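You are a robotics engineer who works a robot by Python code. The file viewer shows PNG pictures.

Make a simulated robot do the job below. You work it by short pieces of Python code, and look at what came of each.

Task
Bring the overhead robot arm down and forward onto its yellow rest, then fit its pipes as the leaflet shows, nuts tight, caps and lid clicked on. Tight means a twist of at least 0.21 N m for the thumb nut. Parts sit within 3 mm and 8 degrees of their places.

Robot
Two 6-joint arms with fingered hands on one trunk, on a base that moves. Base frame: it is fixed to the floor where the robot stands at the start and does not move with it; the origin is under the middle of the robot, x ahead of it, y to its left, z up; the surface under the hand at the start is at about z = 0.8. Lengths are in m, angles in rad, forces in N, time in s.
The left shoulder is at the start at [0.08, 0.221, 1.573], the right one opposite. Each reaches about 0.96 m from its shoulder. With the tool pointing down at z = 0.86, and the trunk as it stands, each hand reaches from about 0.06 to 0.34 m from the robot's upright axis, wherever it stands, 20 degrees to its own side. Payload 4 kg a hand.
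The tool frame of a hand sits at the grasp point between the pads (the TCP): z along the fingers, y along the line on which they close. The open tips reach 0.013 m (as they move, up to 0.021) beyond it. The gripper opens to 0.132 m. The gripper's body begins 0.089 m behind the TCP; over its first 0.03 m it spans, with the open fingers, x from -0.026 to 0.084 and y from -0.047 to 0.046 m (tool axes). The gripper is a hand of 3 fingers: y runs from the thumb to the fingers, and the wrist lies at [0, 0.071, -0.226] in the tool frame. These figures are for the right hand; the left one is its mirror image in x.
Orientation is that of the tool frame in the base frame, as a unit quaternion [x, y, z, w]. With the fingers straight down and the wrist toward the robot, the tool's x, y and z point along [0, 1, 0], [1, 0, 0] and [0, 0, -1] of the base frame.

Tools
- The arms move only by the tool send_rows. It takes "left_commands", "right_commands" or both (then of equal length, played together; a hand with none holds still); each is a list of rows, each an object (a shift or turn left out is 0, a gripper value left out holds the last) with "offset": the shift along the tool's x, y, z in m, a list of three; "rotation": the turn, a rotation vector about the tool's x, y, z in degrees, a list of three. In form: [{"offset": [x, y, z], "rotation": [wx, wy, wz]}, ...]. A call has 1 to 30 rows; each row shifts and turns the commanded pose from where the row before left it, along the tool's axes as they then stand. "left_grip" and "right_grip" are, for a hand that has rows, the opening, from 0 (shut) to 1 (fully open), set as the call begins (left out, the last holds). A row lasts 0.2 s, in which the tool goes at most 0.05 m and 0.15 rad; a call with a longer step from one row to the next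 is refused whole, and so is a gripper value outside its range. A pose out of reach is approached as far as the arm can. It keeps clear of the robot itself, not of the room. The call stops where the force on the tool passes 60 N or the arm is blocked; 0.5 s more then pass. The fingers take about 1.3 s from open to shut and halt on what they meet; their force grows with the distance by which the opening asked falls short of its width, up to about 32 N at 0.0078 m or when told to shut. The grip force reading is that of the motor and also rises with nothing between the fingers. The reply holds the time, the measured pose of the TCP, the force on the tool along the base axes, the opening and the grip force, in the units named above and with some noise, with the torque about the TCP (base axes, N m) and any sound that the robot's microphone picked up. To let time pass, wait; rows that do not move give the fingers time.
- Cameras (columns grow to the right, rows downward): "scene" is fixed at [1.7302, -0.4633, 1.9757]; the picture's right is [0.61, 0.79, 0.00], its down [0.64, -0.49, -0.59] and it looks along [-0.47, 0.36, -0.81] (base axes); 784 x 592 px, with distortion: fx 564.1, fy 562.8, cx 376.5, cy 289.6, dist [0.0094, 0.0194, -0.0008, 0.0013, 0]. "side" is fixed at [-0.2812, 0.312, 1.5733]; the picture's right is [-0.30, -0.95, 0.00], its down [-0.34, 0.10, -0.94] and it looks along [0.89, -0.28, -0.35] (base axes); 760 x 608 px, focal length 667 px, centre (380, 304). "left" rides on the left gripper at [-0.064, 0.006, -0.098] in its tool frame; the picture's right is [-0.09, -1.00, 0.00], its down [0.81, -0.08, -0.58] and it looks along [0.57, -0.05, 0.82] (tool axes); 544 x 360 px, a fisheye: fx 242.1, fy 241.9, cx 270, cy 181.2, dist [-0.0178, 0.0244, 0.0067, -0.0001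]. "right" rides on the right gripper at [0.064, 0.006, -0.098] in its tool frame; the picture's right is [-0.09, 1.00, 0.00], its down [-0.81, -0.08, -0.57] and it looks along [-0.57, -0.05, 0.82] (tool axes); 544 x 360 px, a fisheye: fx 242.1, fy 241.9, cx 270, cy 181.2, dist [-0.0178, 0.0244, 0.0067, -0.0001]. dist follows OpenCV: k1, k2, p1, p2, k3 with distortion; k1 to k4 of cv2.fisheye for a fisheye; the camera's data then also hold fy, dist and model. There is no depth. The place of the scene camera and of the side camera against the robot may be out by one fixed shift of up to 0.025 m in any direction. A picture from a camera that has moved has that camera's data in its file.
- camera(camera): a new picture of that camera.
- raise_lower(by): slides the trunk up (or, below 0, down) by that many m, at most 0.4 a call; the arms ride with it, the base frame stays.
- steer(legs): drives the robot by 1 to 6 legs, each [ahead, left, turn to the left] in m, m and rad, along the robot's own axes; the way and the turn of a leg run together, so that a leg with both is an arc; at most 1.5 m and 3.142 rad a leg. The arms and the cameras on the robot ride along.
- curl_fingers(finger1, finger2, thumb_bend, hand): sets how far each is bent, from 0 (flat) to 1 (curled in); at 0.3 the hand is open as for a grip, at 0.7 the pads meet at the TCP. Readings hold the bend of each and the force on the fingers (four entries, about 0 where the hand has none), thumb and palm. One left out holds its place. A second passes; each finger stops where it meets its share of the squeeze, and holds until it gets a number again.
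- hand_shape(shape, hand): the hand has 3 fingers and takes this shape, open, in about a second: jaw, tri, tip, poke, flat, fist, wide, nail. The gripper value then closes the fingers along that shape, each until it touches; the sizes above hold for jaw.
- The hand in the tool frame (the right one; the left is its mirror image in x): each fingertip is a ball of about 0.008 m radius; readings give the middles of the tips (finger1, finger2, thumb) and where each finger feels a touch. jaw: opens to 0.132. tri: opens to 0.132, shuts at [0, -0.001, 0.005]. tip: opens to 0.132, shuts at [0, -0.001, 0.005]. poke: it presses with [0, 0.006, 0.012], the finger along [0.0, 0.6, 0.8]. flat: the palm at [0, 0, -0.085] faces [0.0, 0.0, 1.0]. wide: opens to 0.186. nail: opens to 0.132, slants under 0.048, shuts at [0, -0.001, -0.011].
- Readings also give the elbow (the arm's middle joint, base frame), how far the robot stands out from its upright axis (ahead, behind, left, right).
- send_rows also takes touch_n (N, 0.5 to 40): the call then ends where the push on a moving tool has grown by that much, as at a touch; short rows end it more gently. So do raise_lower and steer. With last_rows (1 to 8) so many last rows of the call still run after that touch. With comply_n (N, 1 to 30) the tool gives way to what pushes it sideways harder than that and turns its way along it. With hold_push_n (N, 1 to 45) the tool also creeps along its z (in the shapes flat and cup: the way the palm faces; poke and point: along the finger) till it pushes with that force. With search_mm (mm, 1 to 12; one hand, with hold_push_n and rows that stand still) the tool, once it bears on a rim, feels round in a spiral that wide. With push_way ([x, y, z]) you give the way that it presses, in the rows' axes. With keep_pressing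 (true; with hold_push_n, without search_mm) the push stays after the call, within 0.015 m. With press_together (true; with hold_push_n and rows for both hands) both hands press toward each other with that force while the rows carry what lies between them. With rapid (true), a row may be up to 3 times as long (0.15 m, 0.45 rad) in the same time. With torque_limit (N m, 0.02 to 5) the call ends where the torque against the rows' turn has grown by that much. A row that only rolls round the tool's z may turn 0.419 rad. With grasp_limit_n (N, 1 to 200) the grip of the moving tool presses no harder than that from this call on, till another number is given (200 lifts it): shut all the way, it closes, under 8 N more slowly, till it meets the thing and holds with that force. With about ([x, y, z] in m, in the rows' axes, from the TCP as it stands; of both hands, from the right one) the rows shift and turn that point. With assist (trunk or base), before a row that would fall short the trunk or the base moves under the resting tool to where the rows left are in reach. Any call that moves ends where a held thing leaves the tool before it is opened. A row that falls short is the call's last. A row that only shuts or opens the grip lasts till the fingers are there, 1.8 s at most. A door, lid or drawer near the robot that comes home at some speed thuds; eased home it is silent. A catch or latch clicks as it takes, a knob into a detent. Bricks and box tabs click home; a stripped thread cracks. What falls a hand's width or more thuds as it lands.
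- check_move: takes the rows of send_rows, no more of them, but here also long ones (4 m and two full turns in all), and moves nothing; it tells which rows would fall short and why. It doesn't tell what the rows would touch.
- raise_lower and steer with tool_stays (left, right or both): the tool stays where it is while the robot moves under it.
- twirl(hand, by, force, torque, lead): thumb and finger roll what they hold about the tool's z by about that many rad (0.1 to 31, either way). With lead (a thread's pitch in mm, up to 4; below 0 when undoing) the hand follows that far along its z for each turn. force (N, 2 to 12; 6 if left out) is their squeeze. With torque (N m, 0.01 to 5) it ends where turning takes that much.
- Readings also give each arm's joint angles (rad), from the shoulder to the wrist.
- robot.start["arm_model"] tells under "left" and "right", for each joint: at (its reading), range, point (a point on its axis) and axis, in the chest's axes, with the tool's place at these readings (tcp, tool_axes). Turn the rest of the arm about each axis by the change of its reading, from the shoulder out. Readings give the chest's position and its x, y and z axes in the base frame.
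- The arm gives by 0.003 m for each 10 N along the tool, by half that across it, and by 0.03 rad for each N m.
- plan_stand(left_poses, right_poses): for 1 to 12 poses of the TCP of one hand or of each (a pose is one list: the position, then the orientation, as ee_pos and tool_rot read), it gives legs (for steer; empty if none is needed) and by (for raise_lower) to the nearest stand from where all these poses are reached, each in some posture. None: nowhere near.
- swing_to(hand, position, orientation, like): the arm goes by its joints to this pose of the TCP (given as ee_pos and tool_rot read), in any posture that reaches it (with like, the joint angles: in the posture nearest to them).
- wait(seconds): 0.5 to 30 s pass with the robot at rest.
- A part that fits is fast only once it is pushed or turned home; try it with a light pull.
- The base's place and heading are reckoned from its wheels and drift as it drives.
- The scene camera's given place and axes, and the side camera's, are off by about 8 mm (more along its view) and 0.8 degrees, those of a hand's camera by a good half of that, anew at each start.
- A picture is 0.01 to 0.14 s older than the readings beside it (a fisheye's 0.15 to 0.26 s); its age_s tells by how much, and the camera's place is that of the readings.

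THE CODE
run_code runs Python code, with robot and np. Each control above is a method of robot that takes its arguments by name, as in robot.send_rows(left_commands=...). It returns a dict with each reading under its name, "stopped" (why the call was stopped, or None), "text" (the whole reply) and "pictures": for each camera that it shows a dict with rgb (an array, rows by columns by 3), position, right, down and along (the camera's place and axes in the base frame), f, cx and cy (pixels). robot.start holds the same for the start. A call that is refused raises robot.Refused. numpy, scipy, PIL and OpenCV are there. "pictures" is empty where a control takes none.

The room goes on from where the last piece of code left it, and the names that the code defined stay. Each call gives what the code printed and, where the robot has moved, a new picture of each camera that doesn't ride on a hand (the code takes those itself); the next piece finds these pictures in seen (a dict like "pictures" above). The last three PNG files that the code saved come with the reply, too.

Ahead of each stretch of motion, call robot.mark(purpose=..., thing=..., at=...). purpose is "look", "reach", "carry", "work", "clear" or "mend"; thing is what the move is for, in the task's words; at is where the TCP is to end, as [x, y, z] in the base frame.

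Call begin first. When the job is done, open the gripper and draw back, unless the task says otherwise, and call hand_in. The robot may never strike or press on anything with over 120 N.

Request:
begin()

```text
The code runs in /workdir/runs/start0.
time: 0.0
left_ee_pos: [0.6203, 0.1287, 0.9851]
left_tool_rot: [0.707, 0.707, -0.001, 0.0]
left_contact_force: [0.4, 0.9, -0.1]
left_moment: [-0.02, 0.0, 0.0]
left_width: 0.1317
left_grasp_force: 0.0
left_shape: jaw
left_bend: [0.3, 0.3, 0.3]
left_finger forces: [0.0, 0.1, 0.0, 0.0, 0.1, 0.0]
left_fingertips: [[-0.0114, 0.0738, 0.0048], [0.0122, 0.0746, 0.0054], [-0.0007, -0.0747, 0.0033]]
left_joint angles: [-0.148, 0.777, 0.0, 0.553, 0.106, -2.019, 0.161]
left_elbow: [0.3673, 0.1759, 1.3324]
right_ee_pos: [0.5821, -0.3526, 0.9568]
right_tool_rot: [0.707, 0.707, 0.0, -0.001]
right_contact_force: [0.1, -1.0, 0.4]
right_moment: [0.03, 0.01, 0.03]
right_width: 0.1316
right_grasp_force: 0.1
right_shape: jaw
right_bend: [0.3, 0.3, 0.3]
right_finger forces: [0.0, 0.1, 0.1, 0.1, 0.0, 0.1]
right_fingertips: [[0.0129, 0.0736, 0.0047], [-0.0118, 0.074, 0.0051], [0.0003, -0.0754, 0.004]]
right_joint angles: [0.229, 0.656, 0.0, 0.689, -0.162, -2.023, -0.248]
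right_elbow: [0.3348, -0.284, 1.2985]
trunk travel left (down, up): [-0.825, 0.015]
robot x, y, heading: [-0.0015, -0.0, -0.0]
stands out: [0.75, 0.29, 0.301, 0.401]
chest position: [0.0062, -0.0007, 1.5718]
chest axes: [[1.0, 0.0, -0.0036], [0.0, 1.0, 0.0006], [0.0036, -0.0006, 1.0]]
at 0 s; pictures: scene, side
```

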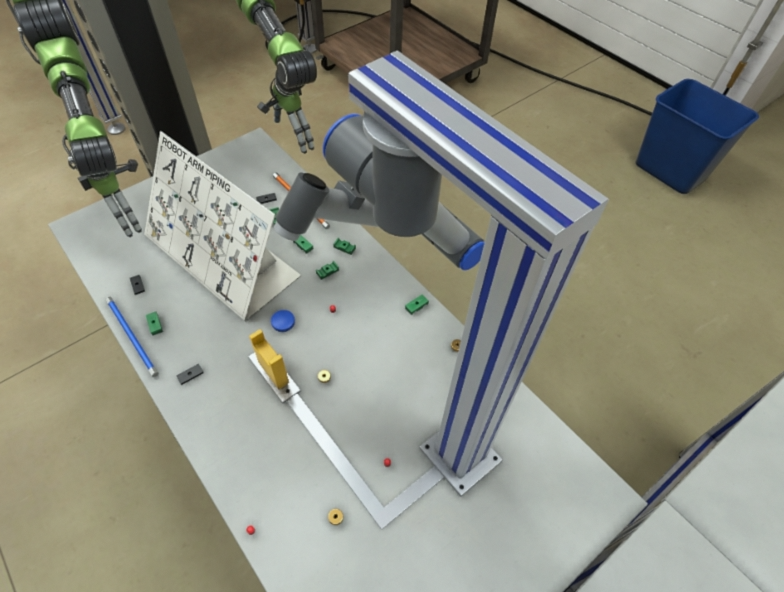

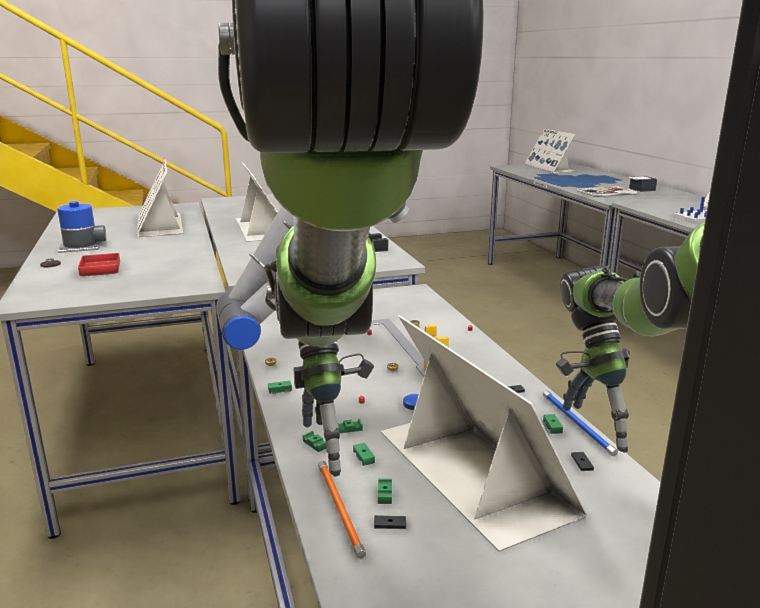

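```python
import numpy as np, cv2, os, json
from PIL import Image
print(os.getcwd())
st=robot.start
print(st.keys())
for k,v in st['pictures'].items():
    print(k,{a:(b if a!='rgb' else b.shape) for a,b in v.items()})
print(json.dumps(st['arm_model'],default=str))
def save(name,rgb,box=None,s=1):
    im=Image.fromarray(rgb)
    if box is not None: im=im.crop(box)
    if s!=1: im=im.resize((int(im.width*s),int(im.height*s)),Image.LANCZOS)
    im.save(name)
sc=st['pictures']['scene']
save('a.png',sc['rgb'],(130,120,310,330),6)
L=robot.camera(camera='left');R=robot.camera(camera='right')
print(L.keys())
save('l.png',L['pictures']['left']['rgb'],None,2);save('r.png',R['pictures']['right']['rgb'],None,2)
```

```text
/workdir/runs/start0
dict_keys(['stopped', 'text', 'time', 'left_ee_pos', 'left_tool_rot', 'left_contact_force', 'left_moment', 'left_width', 'left_grasp_force', 'left_shape', 'left_bend', 'left_finger forces', 'left_fingertips', 'left_joint angles', 'left_elbow', 'right_ee_pos', 'right_tool_rot', 'right_contact_force', 'right_moment', 'right_width', 'right_grasp_force', 'right_shape', 'right_bend', 'right_finger forces', 'right_fingertips', 'right_joint angles', 'right_elbow', 'trunk travel left (down, up)', 'robot x, y, heading', 'stands out', 'chest position', 'chest axes', 'pictures', 'arm_model'])
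scene {'position': array([ 1.7302, -0.4633,  1.9757]), 'right': array([0.6113, 0.7914, 0.    ]), 'down': array([ 0.6397, -0.4941, -0.5887]), 'along': array([-0.4659,  0.3599, -0.8083]), 'f': 564.1, 'cx': 376.5, 'cy': 289.6, 'fy': 562.8, 'dist': array([ 0.0094,  0.0194, -0.0008,  0.0013,  0.    ]), 'model': 'radial', 'age_s': 0.073, 'rgb': (592, 784, 3)}
right {'position': array([ 0.5892, -0.2889,  1.0565]), 'right': array([ 0.9957, -0.0925, -0.0019]), 'down': array([-0.0747, -0.8154,  0.5741]), 'along': array([-0.0547, -0.5715, -0.8188]), 'f': 242.1, 'cx': 270.0, 'cy': 181.2, 'fy': 241.9, 'dist': array([-0.0178,  0.0244,  0.0067, -0.0001]), 'model': 'fisheye', 'age_s': 0.242, 'rgb': (360, 544, 3)}
left {'position': array([0.6259, 0.0648, 1.0845]), 'right': array([-0.9957, -0.0931,  0.0016]), 'down': array([-0.0752,  0.8143,  0.5756]), 'along': array([-0.055 ,  0.5729, -0.8178]), 'f': 242.1, 'cx': 270.0, 'cy': 181.2, 'fy': 241.9, 'dist': array([-0.0178,  0.0244,  0.0067, -0.0001]), 'model': 'fisheye', 'age_s': 0.169, 'rgb': (360, 544, 3)}
side {'position': array([-0.2812,  0.312 ,  1.5733]), 'right': array([-0.2973, -0.9548,  0.    ]), 'down': array([-0.3366,  0.1048, -0.9358]), 'along': array([ 0.8935, -0.2782, -0.3526]), 'f': 667.1, 'cx': 380.0, 'cy': 304.0, 'age_s': 0.086, 'rgb': (608, 760, 3)}
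{"left": {"at": [-0.1487, 0.77754, 0.0, 0.55397, 0.10559, -2.0197, 0.1604], "range": [[-1.8675, 1.8675], [-1.15192, 2.16421], [0.0, 0.0], [0.03491, 2.56563], [-2.86234, 2.86234], [-2.00713, 2.00713], [-3.00197, 3.00197]], "point": [[0.0739, 0.2219, 0.1039], [0.0743, 0.2218, 0.0003], [0.1526, 0.2101, -0.0796], [0.3621, 0.1787, -0.2393], [0.4585, 0.1642, -0.3017], [0.6822, 0.1307, -0.3561], [0.6375, 0.1307, -0.4099]], "axis": [[-0.0036, 0.0006, 1.0], [-0.1482, -0.989, 0.0001], [0.0, 0.0, 0.0], [-0.1482, -0.989, 0.0001], [-0.9616, 0.1441, 0.2335], [-0.123, -0.9871, 0.1026], [0.6383, 0.0005, 0.7698]], "slides": [false, false, false, false, false, false, false], "tcp": [0.6128, 0.1306, -0.5821], "tool_axes": [[0.0, 1.0, -0.0007], [1.0, 0.0, 0.0059], [0.0059, -0.0007, -1.0]]}, "right": {"at": [0.22794, 0.65607, 0.0, 0.68906, -0.16162, -2.02266, -0.24731], "range": [[-1.8675, 1.8675], [-1.15192, 2.16421], [0.0, 0.0], [0.03491, 2.56563], [-2.86234, 2.86234], [-2.00713, 2.00713], [-3.00197, 3.00197]], "point": [[0.0739, -0.2198, 0.1042], [0.0743, -0.2198, 0.0006], [0.1415, -0.2354, -0.0883], [0.3274, -0.2785, -0.2725], [0.4233, -0.3007, -0.3336], [0.6442, -0.352, -0.3849], [0.5996, -0.352, -0.4387]], "axis": [[0.0036, -0.0006, -1.0], [-0.226, -0.9741, -0.0002], [0.0, 0.0, 0.0], [-0.226, -0.9741, -0.0002], [0.9502, -0.2205, -0.2203], [-0.1886, -0.9695, 0.1568], [-0.6382, -0.0004, -0.7699]], "slides": [false, false, false, false, false, false, false], "tcp": [0.5749, -0.3521, -0.6109], "tool_axes": [[0.0001, 1.0, -0.0006], [1.0, -0.0001, 0.006], [0.006, -0.0006, -1.0]]}}
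dict_keys(['stopped', 'text', 'taken', 'pictures'])
at 0 s; pictures: a.png, l.png, r.png
```

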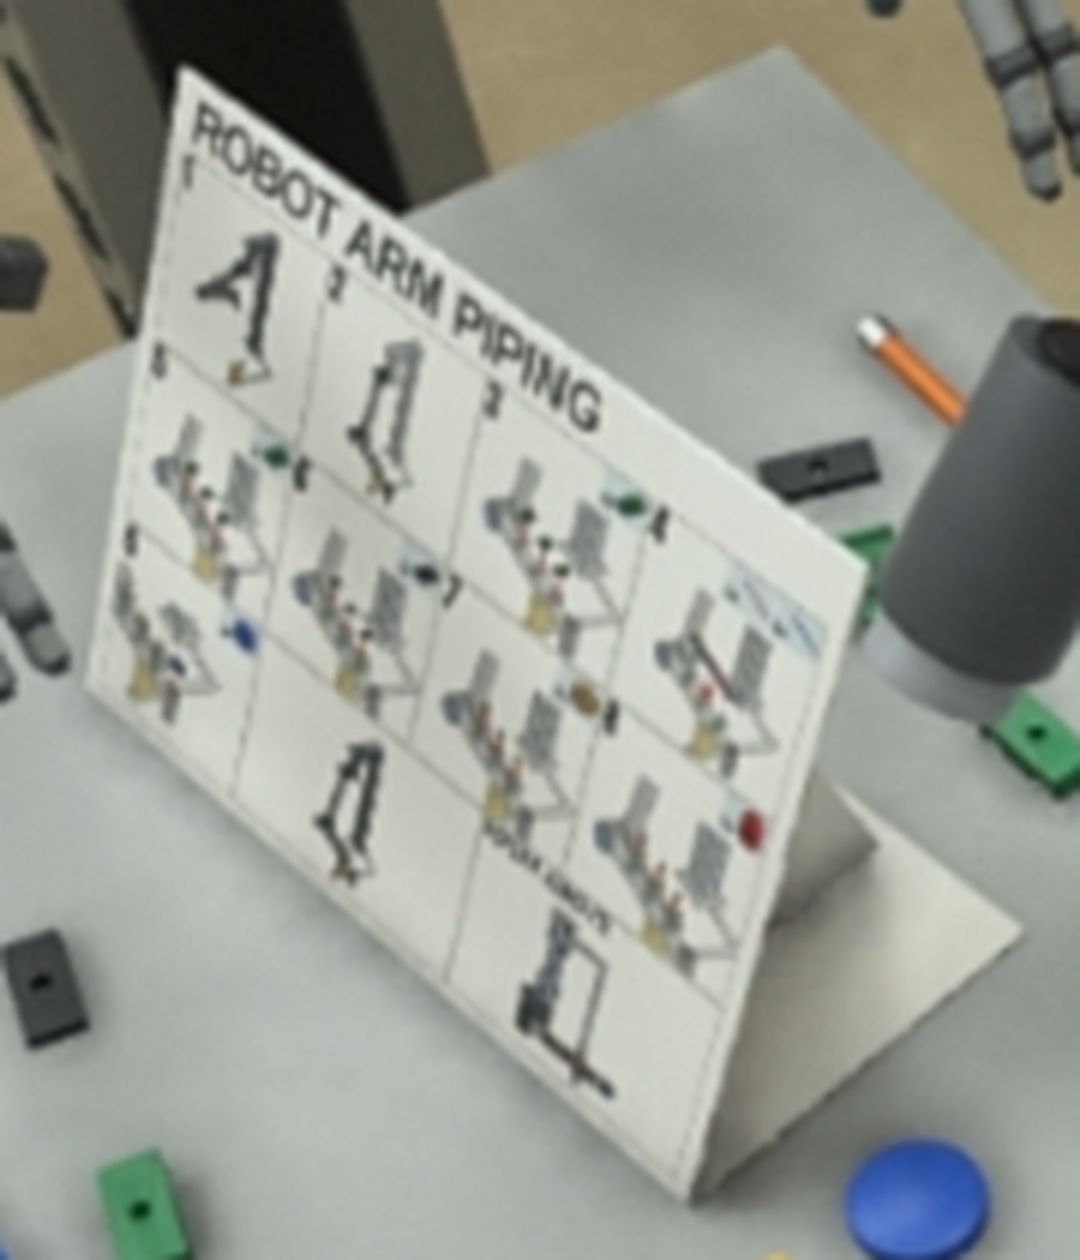

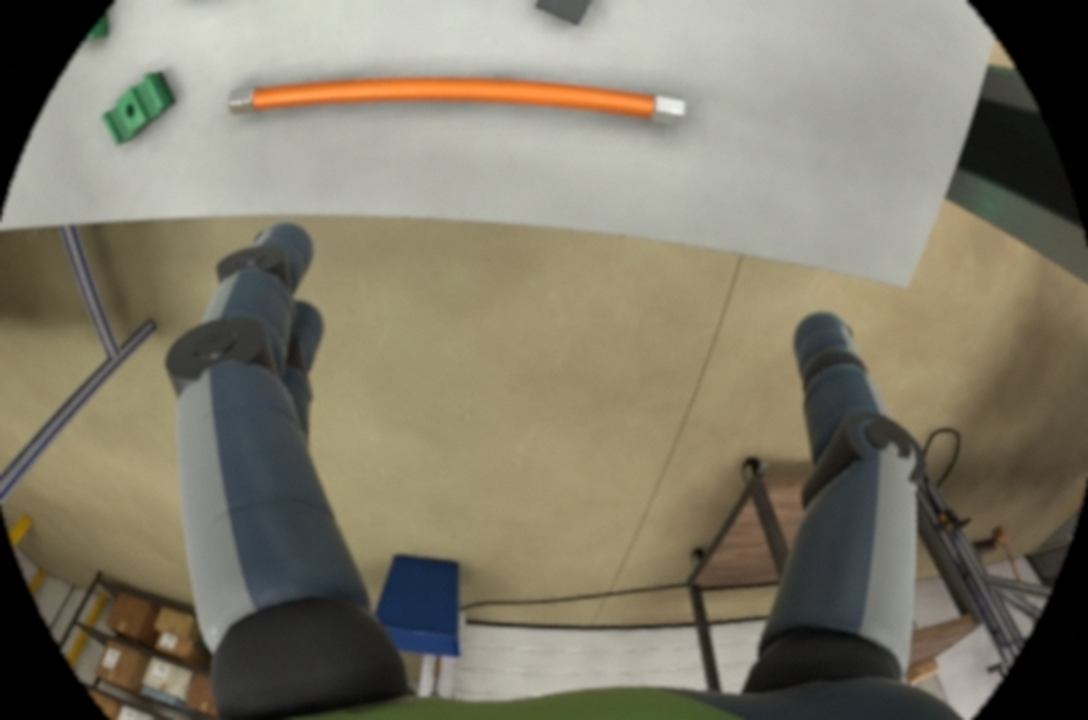

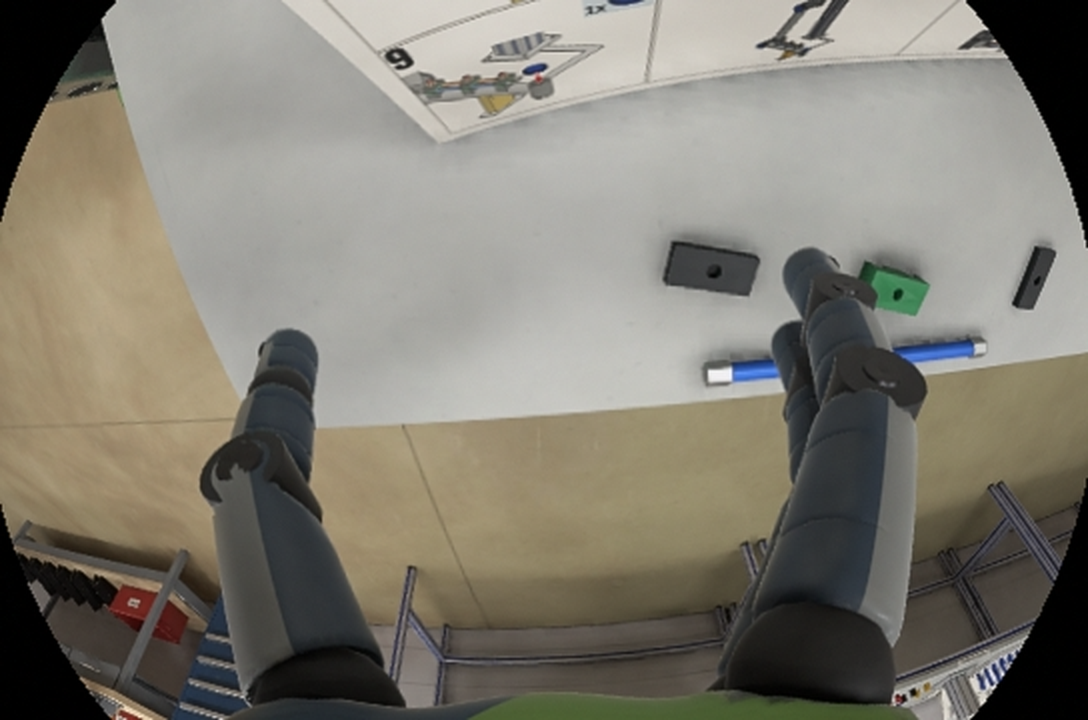

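```python
from scipy.spatial.transform import Rotation as Rot
def Kof(p): return np.array([[p['f'],0,p['cx']],[0,p.get('fy',p['f']),p['cy']],[0,0,1.]])
def Rc(p): return np.array([p['right'],p['down'],p['along']]).T
def ray(p,uv):
    uv=np.array(uv,float).reshape(-1,1,2)
    if p.get('model')=='fisheye':
        K=Kof(p);d=np.array(p['dist'])
        xy=(uv.reshape(-1,2)-[K[0,2],K[1,2]])/[K[0,0],K[1,1]]
        td=np.linalg.norm(xy,axis=1);t=td.copy()
        for _ in range(20):
            f=t*(1+d[0]*t**2+d[1]*t**4+d[2]*t**6+d[3]*t**8)-td
            g=1+3*d[0]*t**2+5*d[1]*t**4+7*d[2]*t**6+9*d[3]*t**8
            t-=f/g
        v=np.c_[xy/np.maximum(td,1e-9)[:,None]*np.sin(t)[:,None],np.cos(t)]
    else:
        n=cv2.undistortPoints(uv,Kof(p),np.array(p.get('dist',np.zeros(5)),float)).reshape(-1,2)
        v=np.c_[n,np.ones(len(n))]
    v=v@Rc(p).T
    v/=np.linalg.norm(v,axis=1)[:,None]
    return v if len(v)>1 else v[0]
def proj(p,X):
    X=np.array(X,float).reshape(-1,3)
    c=(X-p['position'])@Rc(p)
    K=Kof(p)
    if p.get('model')=='fisheye':
        d=np.array(p['dist']);r=np.linalg.norm(c[:,:2],axis=1);t=np.arctan2(r,c[:,2])
        td=t*(1+d[0]*t**2+d[1]*t**4+d[2]*t**6+d[3]*t**8)
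        xy=c[:,:2]/np.maximum(r,1e-9)[:,None]*td[:,None]
        uv=xy*[K[0,0],K[1,1]]+[K[0,2],K[1,2]]
    else:
        uv=cv2.projectPoints(c,np.zeros(3),np.zeros(3),K,np.array(p.get('dist',np.zeros(5)),float))[0].reshape(-1,2)
    return uv if len(uv)>1 else uv[0]
def onz(p,uv,z=0.8):
    v=ray(p,uv);o=p['position']
    if v.ndim==1: return o+v*(z-o[2])/v[2]
    return o+v*((z-o[2])/v[:,2])[:,None]
def tri(obs):
    A=np.zeros((3,3));b=np.zeros(3);rs=[]
    for p,uv in obs:
        v=ray(p,uv);M=np.eye(3)-np.outer(v,v);A+=M;b+=M@p['position'];rs.append((M,p['position']))
    X=np.linalg.solve(A,b)
    return X,[round(float(np.linalg.norm(M@(X-o))),4) for M,o in rs]
np.set_printoptions(precision=4,suppress=True,linewidth=160)
sd=st['pictures']['side']
for n,uv in dict(c1=(49,223),c2=(262,128),edge_f=(266,590),edge_b=(645,500),blue1=(110,299),blue2=(154,374),pl1=(137,285),g1=(154,323),pl2=(190,374),lid=(283,321),nut1=(324,376),nut2=(335,517),nut3=(456,345),cap1=(333,309),cap2=(387,462),cap3=(250,530),g2=(416,304),g3=(328,270),g4=(344,246),g5=(303,244),pl3=(266,198),or1=(275,175),or2=(326,226),restbase1=(249,357),rb2=(284,402),rb3=(300,391),Lc=(382,527),pb1=(420,446),pb2=(461,494),pb3=(502,459),lf1=(144,235),lf2=(245,320),lf3=(300,275)).items():
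    print(n,onz(sc,uv))
print(tri([(sc,(160,131)),(sd,(531,404))]),tri([(sc,(274,215)),(sd,(399,316))]))
print('cap',tri([(sc,(333,309)),(sd,(361,399))]),tri([(sc,(250,530)),(sd,(470,327))]))
print('elbow',tri([(sc,(472,254)),(sd,(241,332))]))
save('a.png',sc['rgb'],(230,40,630,540),2.6)
save('b.png',sd['rgb'],(200,180,650,580),2.6)
```

```text
c1 [ 0.3069 -0.5267  0.8   ]
c2 [0.3087 0.1635 0.8   ]
edge_f [ 1.4733 -0.5239  0.8   ]
edge_b [1.7996 0.1664 0.8   ]
blue1 [ 0.6618 -0.4947  0.8   ]
blue2 [ 0.929  -0.4977  0.8   ]
pl1 [ 0.6616 -0.4222  0.8   ]
g1 [ 0.7976 -0.4375  0.8   ]
pl2 [ 0.9801 -0.4317  0.8   ]
lid [ 0.9872 -0.1822  0.8   ]
nut1 [ 1.1747 -0.1882  0.8   ]
nut2 [ 1.4461 -0.3485  0.8   ]
nut3 [1.3001 0.1104 0.8   ]
cap1 [ 1.0335 -0.0634  0.8   ]
cap2 [ 1.4225 -0.1978  0.8   ]
cap3 [ 1.3639 -0.4946  0.8   ]
g2 [1.1494 0.1117 0.8   ]
g3 [ 0.9232 -0.0021  0.8   ]
g4 [0.8813 0.0802 0.8   ]
g5 [ 0.8068 -0.0046  0.8   ]
pl3 [0.5922 0.0073 0.8   ]
or1 [0.5247 0.0798 0.8   ]
or2 [0.7905 0.0833 0.8   ]
restbase1 [ 1.0245 -0.3004  0.8   ]
rb2 [ 1.1735 -0.2965  0.8   ]
rb3 [ 1.1728 -0.2531  0.8   ]
Lc [ 1.5181 -0.286   0.8   ]
pb1 [ 1.4384 -0.1203  0.8   ]
pb2 [ 1.5661 -0.1194  0.8   ]
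pb3 [ 1.5656 -0.0015  0.8   ]
lf1 [ 0.5104 -0.3353  0.8   ]
lf2 [ 0.9271 -0.2553  0.8   ]
lf3 [ 0.892  -0.0699  0.8   ]
(array([ 0.5037, -0.1822,  1.0747]), [0.0088, 0.0088]) (array([ 0.912 , -0.1075,  1.0704]), [0.0071, 0.0071])
cap (array([ 1.0451, -0.062 ,  0.8165]), [0.0072, 0.0072]) (array([ 1.3721, -0.4878,  0.8172]), [0.0069, 0.0069])
elbow (array([1.2015, 0.2074, 0.9645]), [0.0152, 0.0152])
at 0 s; pictures: a.png, b.png
```

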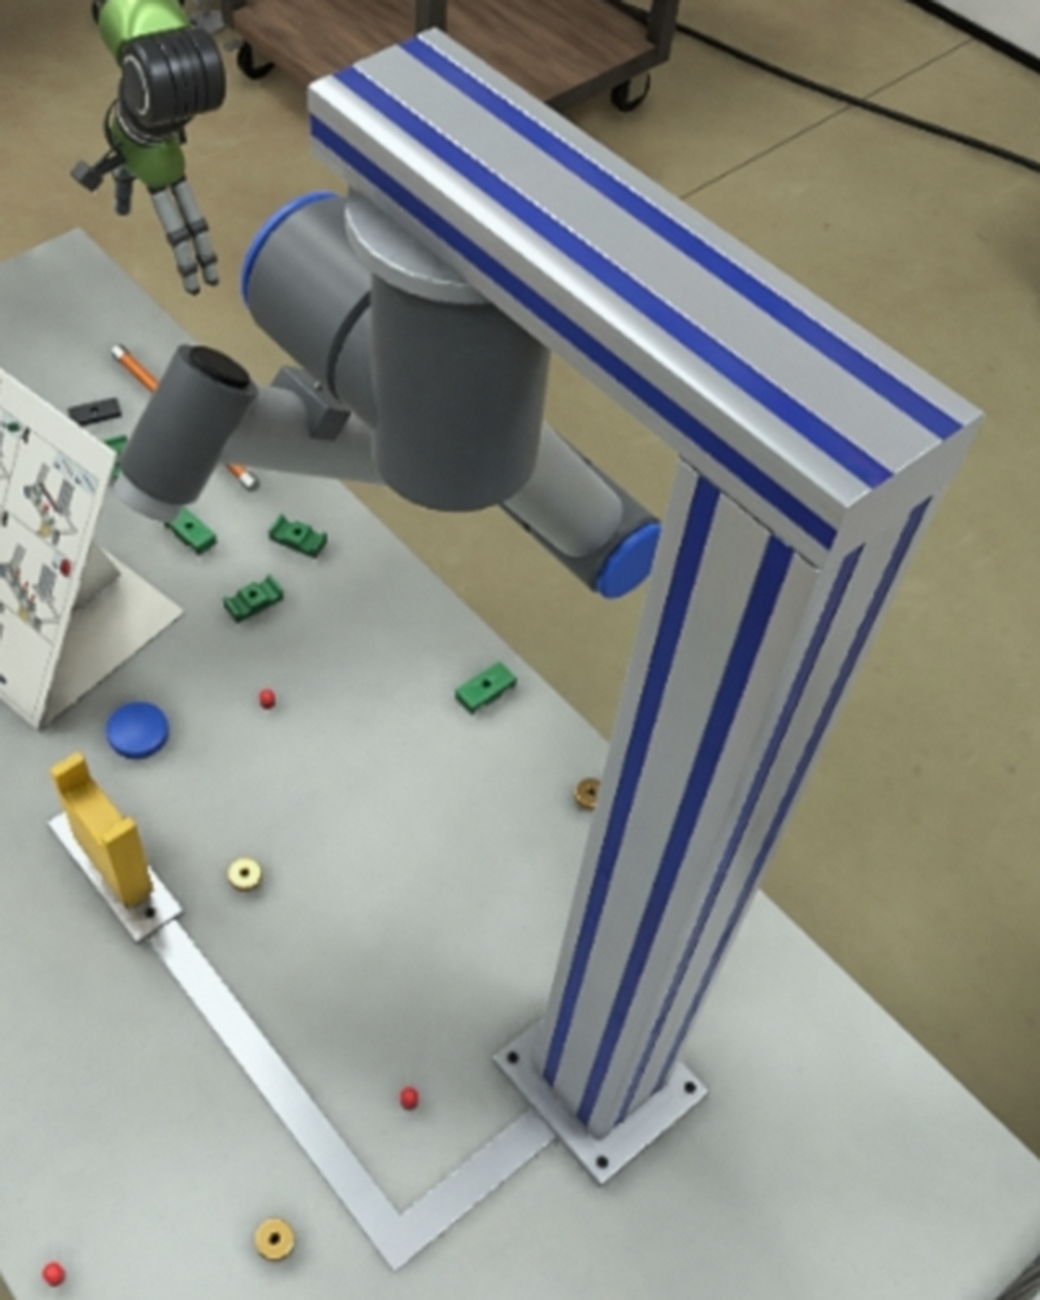

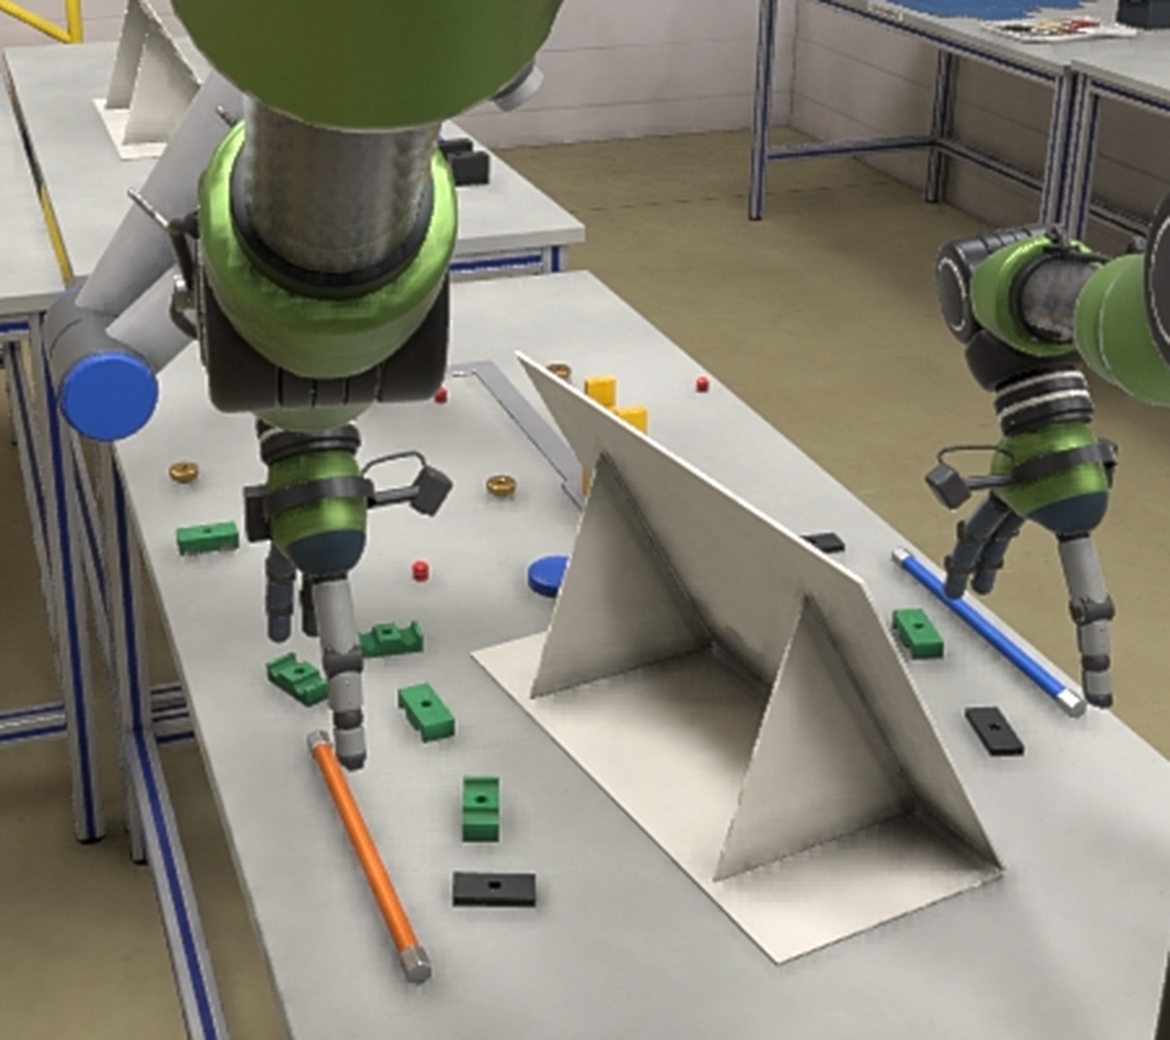

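```python
def cam(c): return robot.camera(camera=c)['pictures'][c]
def avg(c,n=8):
    ps=[cam(c) for _ in range(n)]
    p=dict(ps[-1]);p['rgb']=np.mean([q['rgb'].astype(float) for q in ps],0).round().astype(np.uint8)
    for k in ('position','right','down','along'): p[k]=np.mean([q[k] for q in ps],0)
    return p
sc0=avg('scene',10); sd0=avg('side',6)
src=np.float32([[160.3,131],[274.5,215],[245,320.5],[144,235]])
W,H=1500,1050
M=cv2.getPerspectiveTransform(src,np.float32([[0,0],[W,0],[W,H],[0,H]]))
im=cv2.warpPerspective(sc0['rgb'],M,(W,H),flags=cv2.INTER_CUBIC)
bl=cv2.GaussianBlur(im,(0,0),9);im=cv2.addWeighted(im,2.0,bl,-1.0,0)
save('a.png',im)
r0=avg('right',4)
save('r.png',r0['rgb'],(130,0,520,90),4)
```

```text
at 0 s; pictures: a.png, r.png
```

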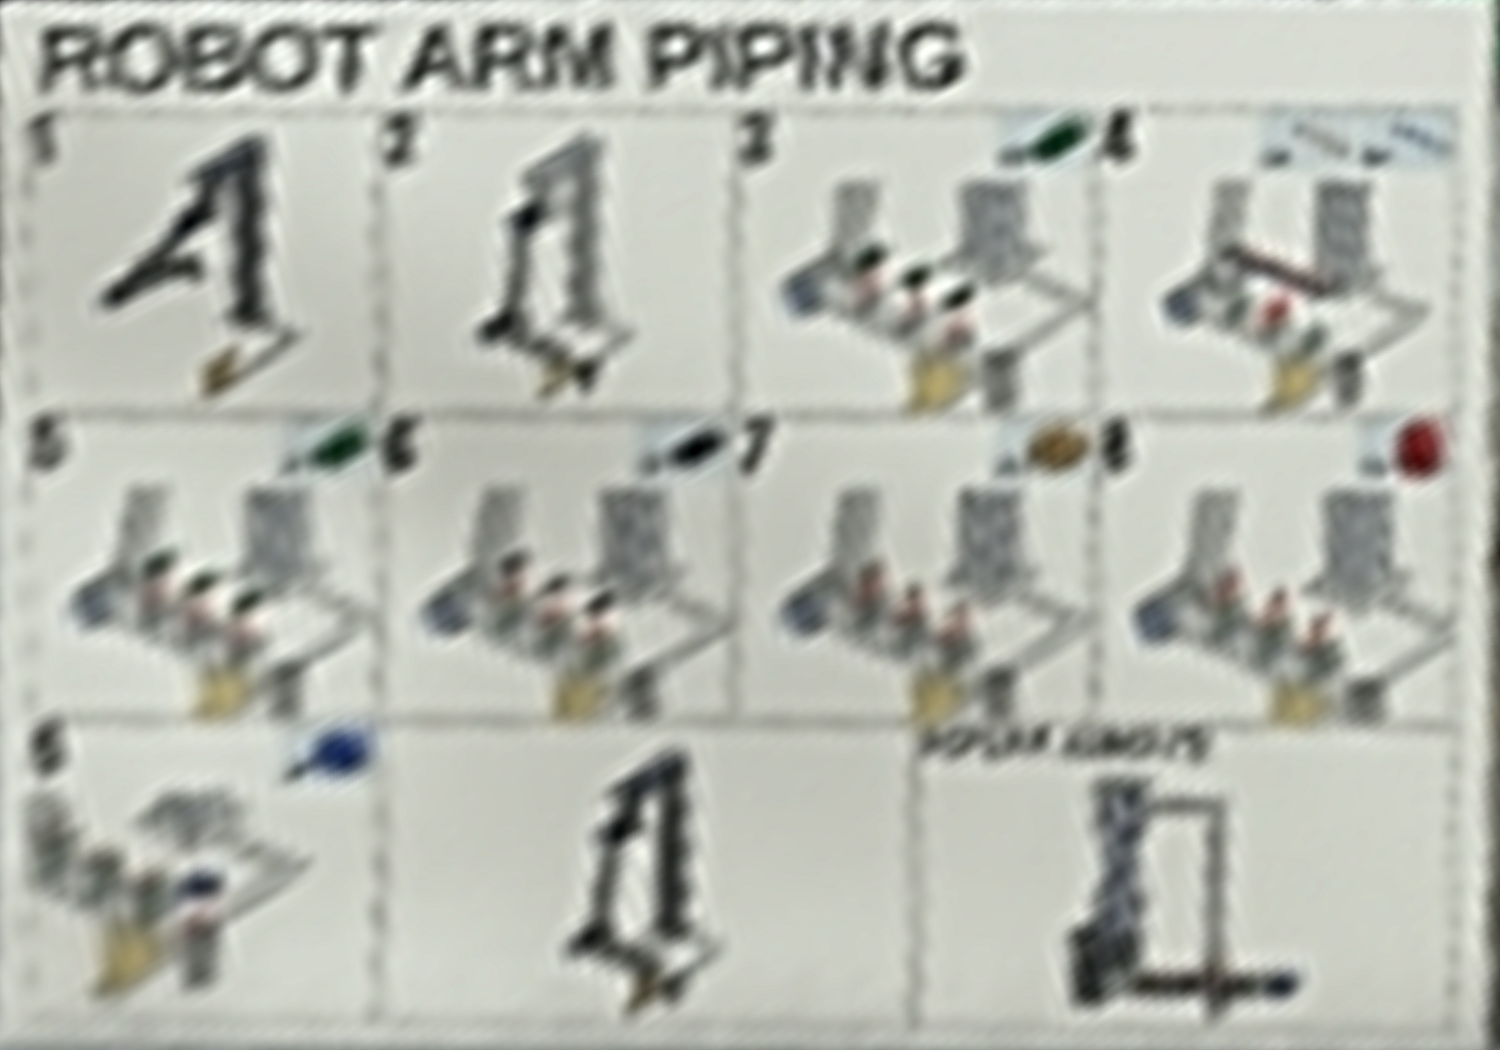

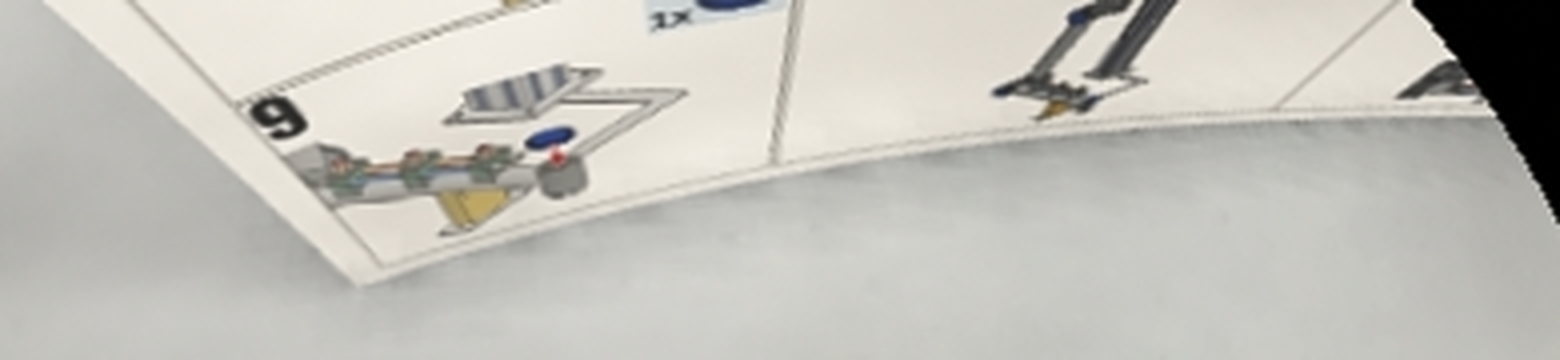

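```python
for n,uv in dict(cartw1=(328,62),cartw2=(472,80),bin1=(637,163),bin2=(686,193),cable1=(490,52),cable2=(650,110),tl=(0,590),l1=(0,380),l2=(0,200),l3=(0,0),fl=(250,590),t2leg=(682,455)).items():
    print(n,onz(sc0,uv,0.0))
for n,uv in dict(t2a=(783,375),t2b=(665,503),t2c=(580,590),t1a=(646,502),t1b=(570,590)).items():
    print(n,onz(sc0,uv,0.8))
for n,uv in dict(leg1=(52,537),leg2=(234,502),leg3=(253,510),legr=(491,263),legr2=(560,258)).items():
    print(n,onz(sd0,uv,0.0))
for n,uv in dict(t1far=(426,285),t2=(425,270),t3=(2,320),t3b=(225,299),tb=(243,352),tb2=(318,607),tf=(660,484)).items():
    print(n,onz(sd0,uv,0.8))
l0=avg('left',4)
for n,uv in dict(cor=(454,144),e1=(0,115),e2=(150,108),e3=(495,20),or1=(343,54),or2=(114,51)).items(): print(n,onz(l0,uv,0.8))
for n,uv in dict(cor=(125,214),e1=(540,177),e2=(52,10),b1=(352,186),b2=(494,173),lf=(220,71)).items(): print(n,onz(r0,uv,0.8))
save('a.png',sc0['rgb'],(0,0,330,260),4)
save('b.png',sd0['rgb'],(0,180,440,608),3)
```

```text
cartw1 [-0.9566  1.2362  0.    ]
cartw2 [-0.2805  1.8033  0.    ]
bin1 [0.7717 1.9706 0.    ]
bin2 [1.0552 1.978  0.    ]
cable1 [-0.427   2.0937  0.    ]
cable2 [0.5408 2.3865 0.    ]
tl [ 0.791  -1.2089  0.    ]
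l1 [ 0.0461 -0.9982  0.    ]
l2 [-0.9547 -0.7039 -0.    ]
l3 [-2.8883 -0.1187  0.    ]
fl [ 1.2679 -0.6044  0.    ]
t2leg [1.8297 0.8281 0.    ]
t2a [1.8156 0.6492 0.8   ]
t2b [1.8272 0.1931 0.8   ]
t2c [ 1.8267 -0.0636  0.8   ]
t1a [1.8032 0.1647 0.8   ]
t1b [ 1.8156 -0.0782  0.8   ]
leg1 [1.854  0.8396 0.    ]
leg2 [1.8619 0.2168 0.    ]
leg3 [1.7938 0.1549 0.    ]
legr [ 4.3292 -2.0527  0.    ]
legr2 [ 4.2873 -2.6539  0.    ]
t1far [ 1.8127 -0.5113  0.8   ]
t2 [ 1.9775 -0.5705  0.8   ]
t3 [1.8918 0.8591 0.8   ]
t3b [1.8784 0.1841 0.8   ]
tb [1.432  0.1747 0.8   ]
tb2 [0.4828 0.1709 0.8   ]
tf [ 0.5851 -0.5195  0.8   ]
cor [0.3201 0.1644 0.8   ]
e1 [1.1325 0.1579 0.8   ]
e2 [0.7744 0.1616 0.8   ]
e3 [ 0.3202 -0.0385  0.8   ]
or1 [0.5394 0.0768 0.8   ]
or2 [0.8221 0.0815 0.8   ]
cor [ 0.3236 -0.5127  0.8   ]
e1 [ 1.1549 -0.5101  0.8   ]
e2 [ 0.33   -0.1885  0.8   ]
b1 [ 0.683  -0.4861  0.8   ]
b2 [ 0.9686 -0.4864  0.8   ]
lf [ 0.5328 -0.3222  0.8   ]
at 0 s; pictures: a.png, b.png
```

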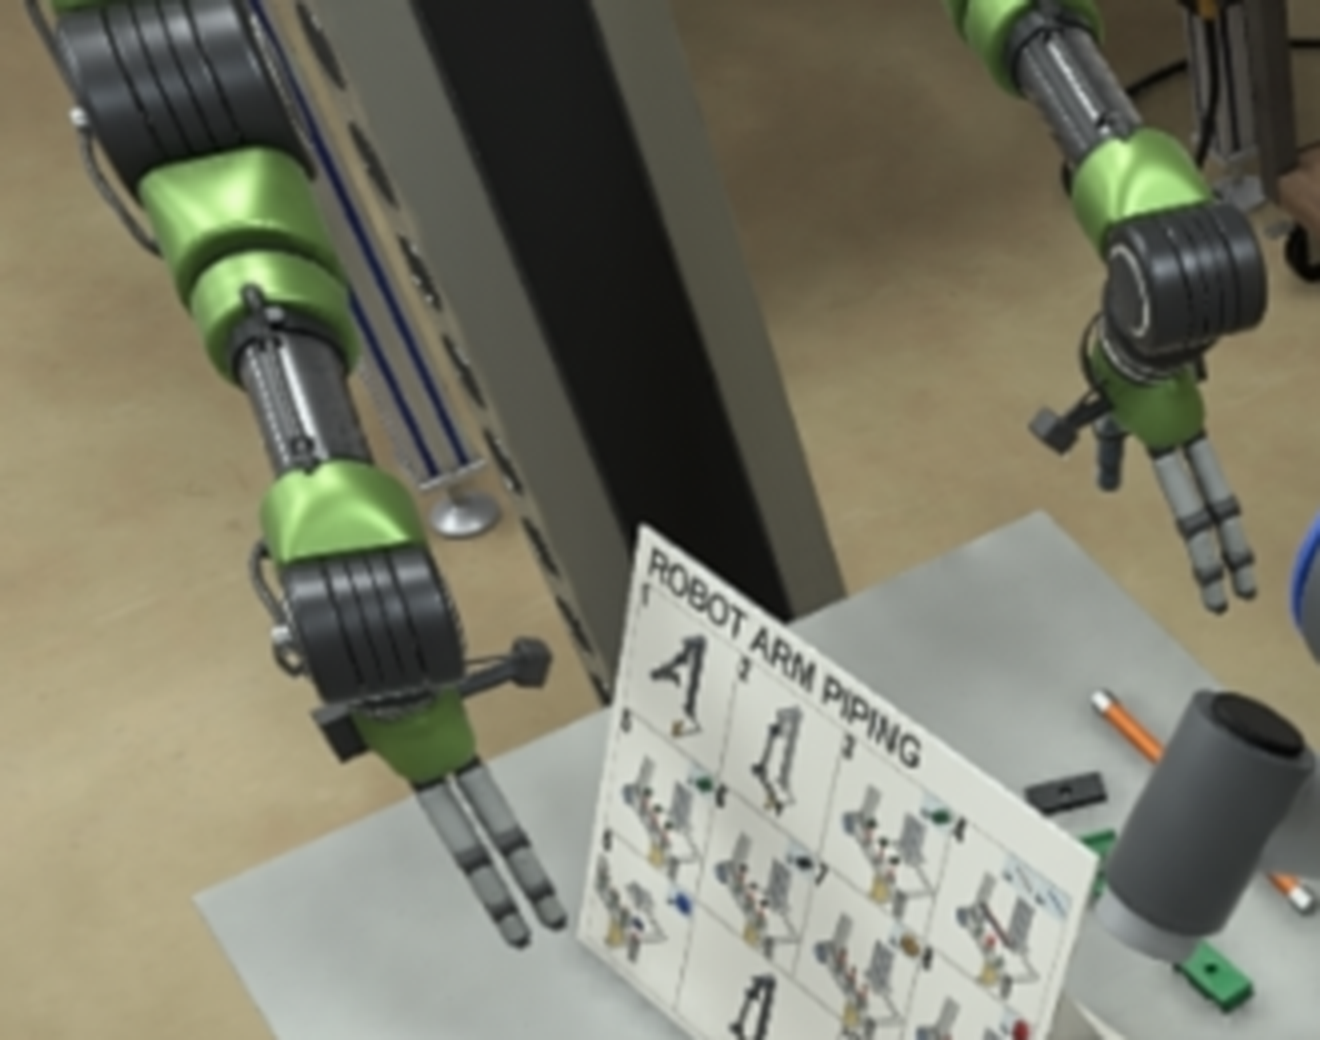

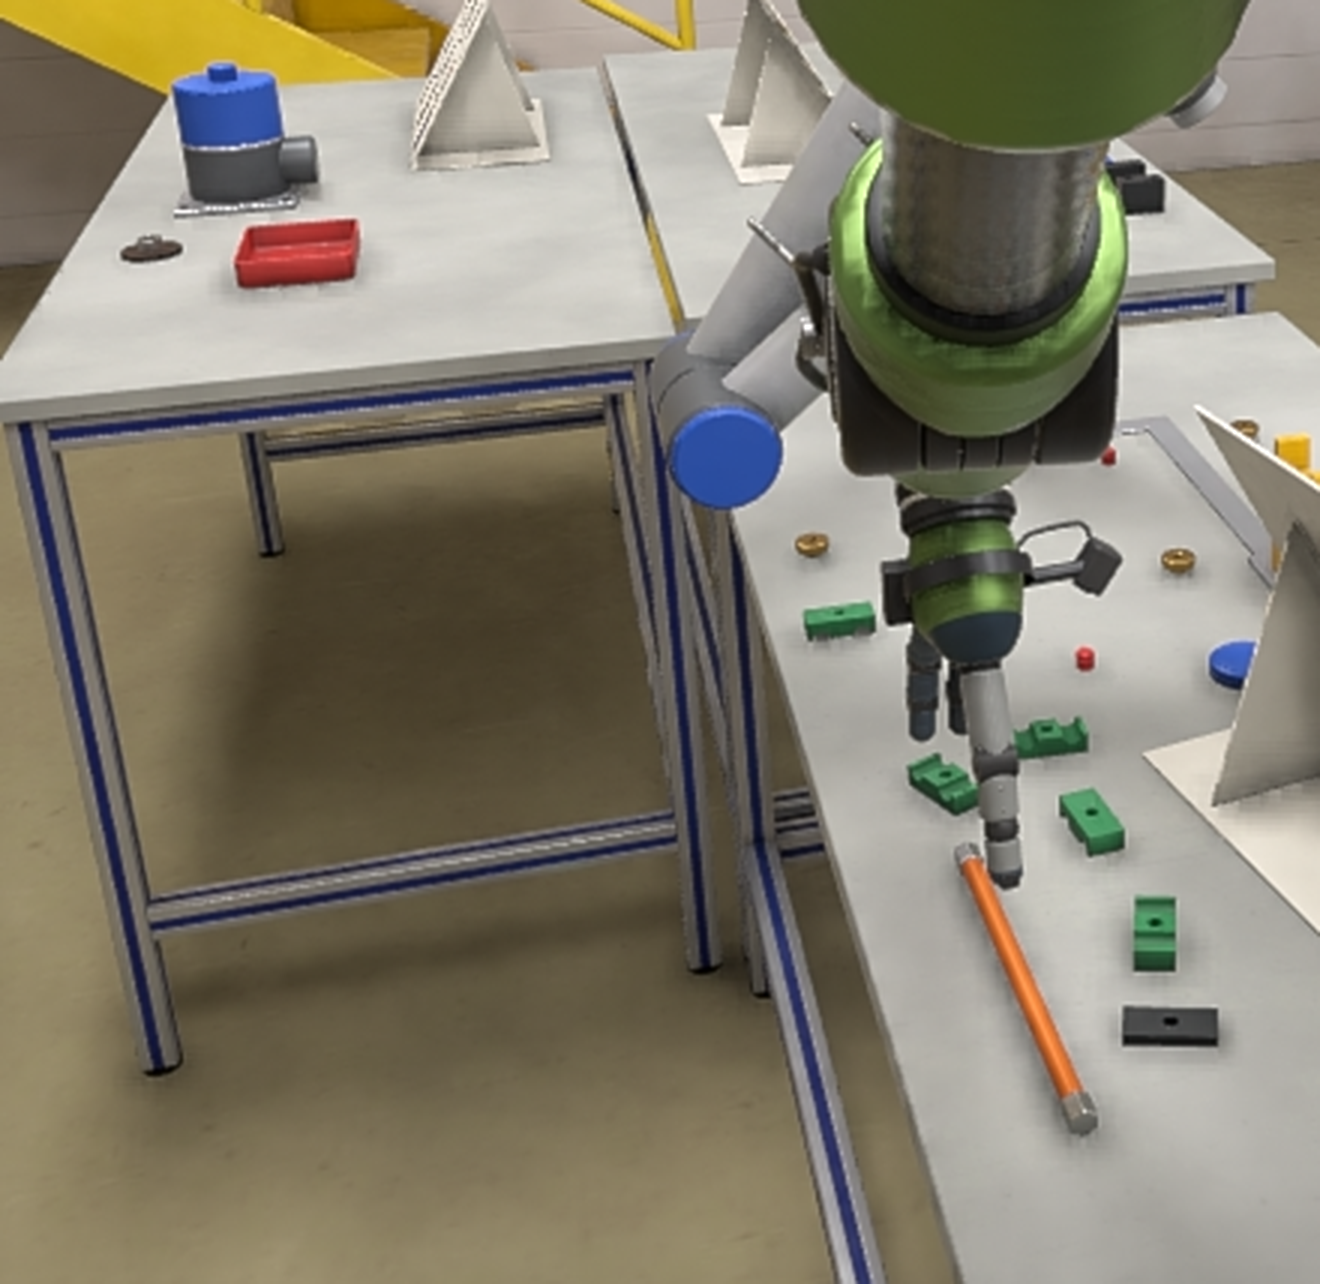

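```python
print('post foot',onz(sc0,(116,128),0.0))
def az(p,uv):
    v=ray(p,uv);return p['position'][:2],v[:2]/np.linalg.norm(v[:2])
def isect(a,b):
    t=np.linalg.solve(np.c_[a[1],-b[1]],b[0]-a[0]);return a[0]+a[1]*t[0]
print('front-left corner',isect(az(sc0,(211,148)),az(sd0,(690,310))),isect(az(sc0,(168,2)),az(sd0,(741,5))))
for uv in [(73,2),(80,2),(103,2),(146,2),(152,175)]:
    o,d=az(sc0,uv)
    print(uv,[(x,round(o[1]+d[1]*(x-o[0])/d[0],3)) for x in (-0.2,-0.1,0,0.05,0.1)])
AM=st['arm_model']
def fk(hand,q):
    m=AM[hand];R=np.eye(3);t=np.zeros(3);pts=[]
    for i in range(7):
        p=np.array(m['point'][i]);pts.append(R@p+t)
        a=np.array(m['axis'][i])
        if np.linalg.norm(a)<.5: continue
        Ri=Rot.from_rotvec(a/np.linalg.norm(a)*(q[i]-m['at'][i])).as_matrix()
        t=t+R@(p-Ri@p);R=R@Ri
    return R@np.array(m['tcp'])+t,R@np.array(m['tool_axes']).T,np.array(pts)
for h in ('left','right'):
    p,R,pts=fk(h,np.zeros(7));print(h,p);print(R);print(pts)
print(robot.plan_stand(right_poses=[[1.16,0.115,0.81,0,1,0,0]])['text'])
```

```text
post foot [-1.1414 -0.0413  0.    ]
front-left corner [-0.0546  0.0949] [-0.0584  0.0997]
(73, 2) [(-0.2, np.float64(-0.139)), (-0.1, np.float64(-0.155)), (0, np.float64(-0.172)), (0.05, np.float64(-0.181)), (0.1, np.float64(-0.189))]
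(80, 2) [(-0.2, np.float64(-0.12)), (-0.1, np.float64(-0.137)), (0, np.float64(-0.155)), (0.05, np.float64(-0.164)), (0.1, np.float64(-0.173))]
(103, 2) [(-0.2, np.float64(-0.055)), (-0.1, np.float64(-0.076)), (0, np.float64(-0.098)), (0.05, np.float64(-0.108)), (0.1, np.float64(-0.119))]
(146, 2) [(-0.2, np.float64(0.074)), (-0.1, np.float64(0.046)), (0, np.float64(0.018)), (0.05, np.float64(0.004)), (0.1, np.float64(-0.01))]
(152, 175) [(-0.2, np.float64(-0.128)), (-0.1, np.float64(-0.145)), (0, np.float64(-0.163)), (0.05, np.float64(-0.171)), (0.1, np.float64(-0.18))]
left [ 0.1684  0.2213 -0.9347]
[[-0.      0.7637  0.6456]
 [ 1.      0.0004 -0.0005]
 [-0.0007  0.6456 -0.7637]]
[[ 0.0739  0.2219  0.1039]
 [ 0.0743  0.2218  0.0003]
 [ 0.0747  0.2218 -0.1122]
 [ 0.1136  0.2216 -0.3746]
 [ 0.0761  0.2215 -0.4841]
 [ 0.0768  0.2214 -0.7167]
 [ 0.077   0.2214 -0.7867]]
right [ 0.1684 -0.2204 -0.9343]
[[ 0.      0.7638  0.6454]
 [ 1.      0.0005 -0.0006]
 [-0.0007  0.6454 -0.7638]]
[[ 0.0739 -0.2198  0.1042]
 [ 0.0743 -0.2198  0.0006]
 [ 0.0747 -0.2199 -0.1119]
 [ 0.1136 -0.2201 -0.3743]
 [ 0.076  -0.2201 -0.4839]
 [ 0.0768 -0.2203 -0.7164]
 [ 0.077  -0.2203 -0.7863]]
legs: [[0.6, 0.525, 0.0]]
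by: -0.3
at 0 s; pictures: scene, side
```

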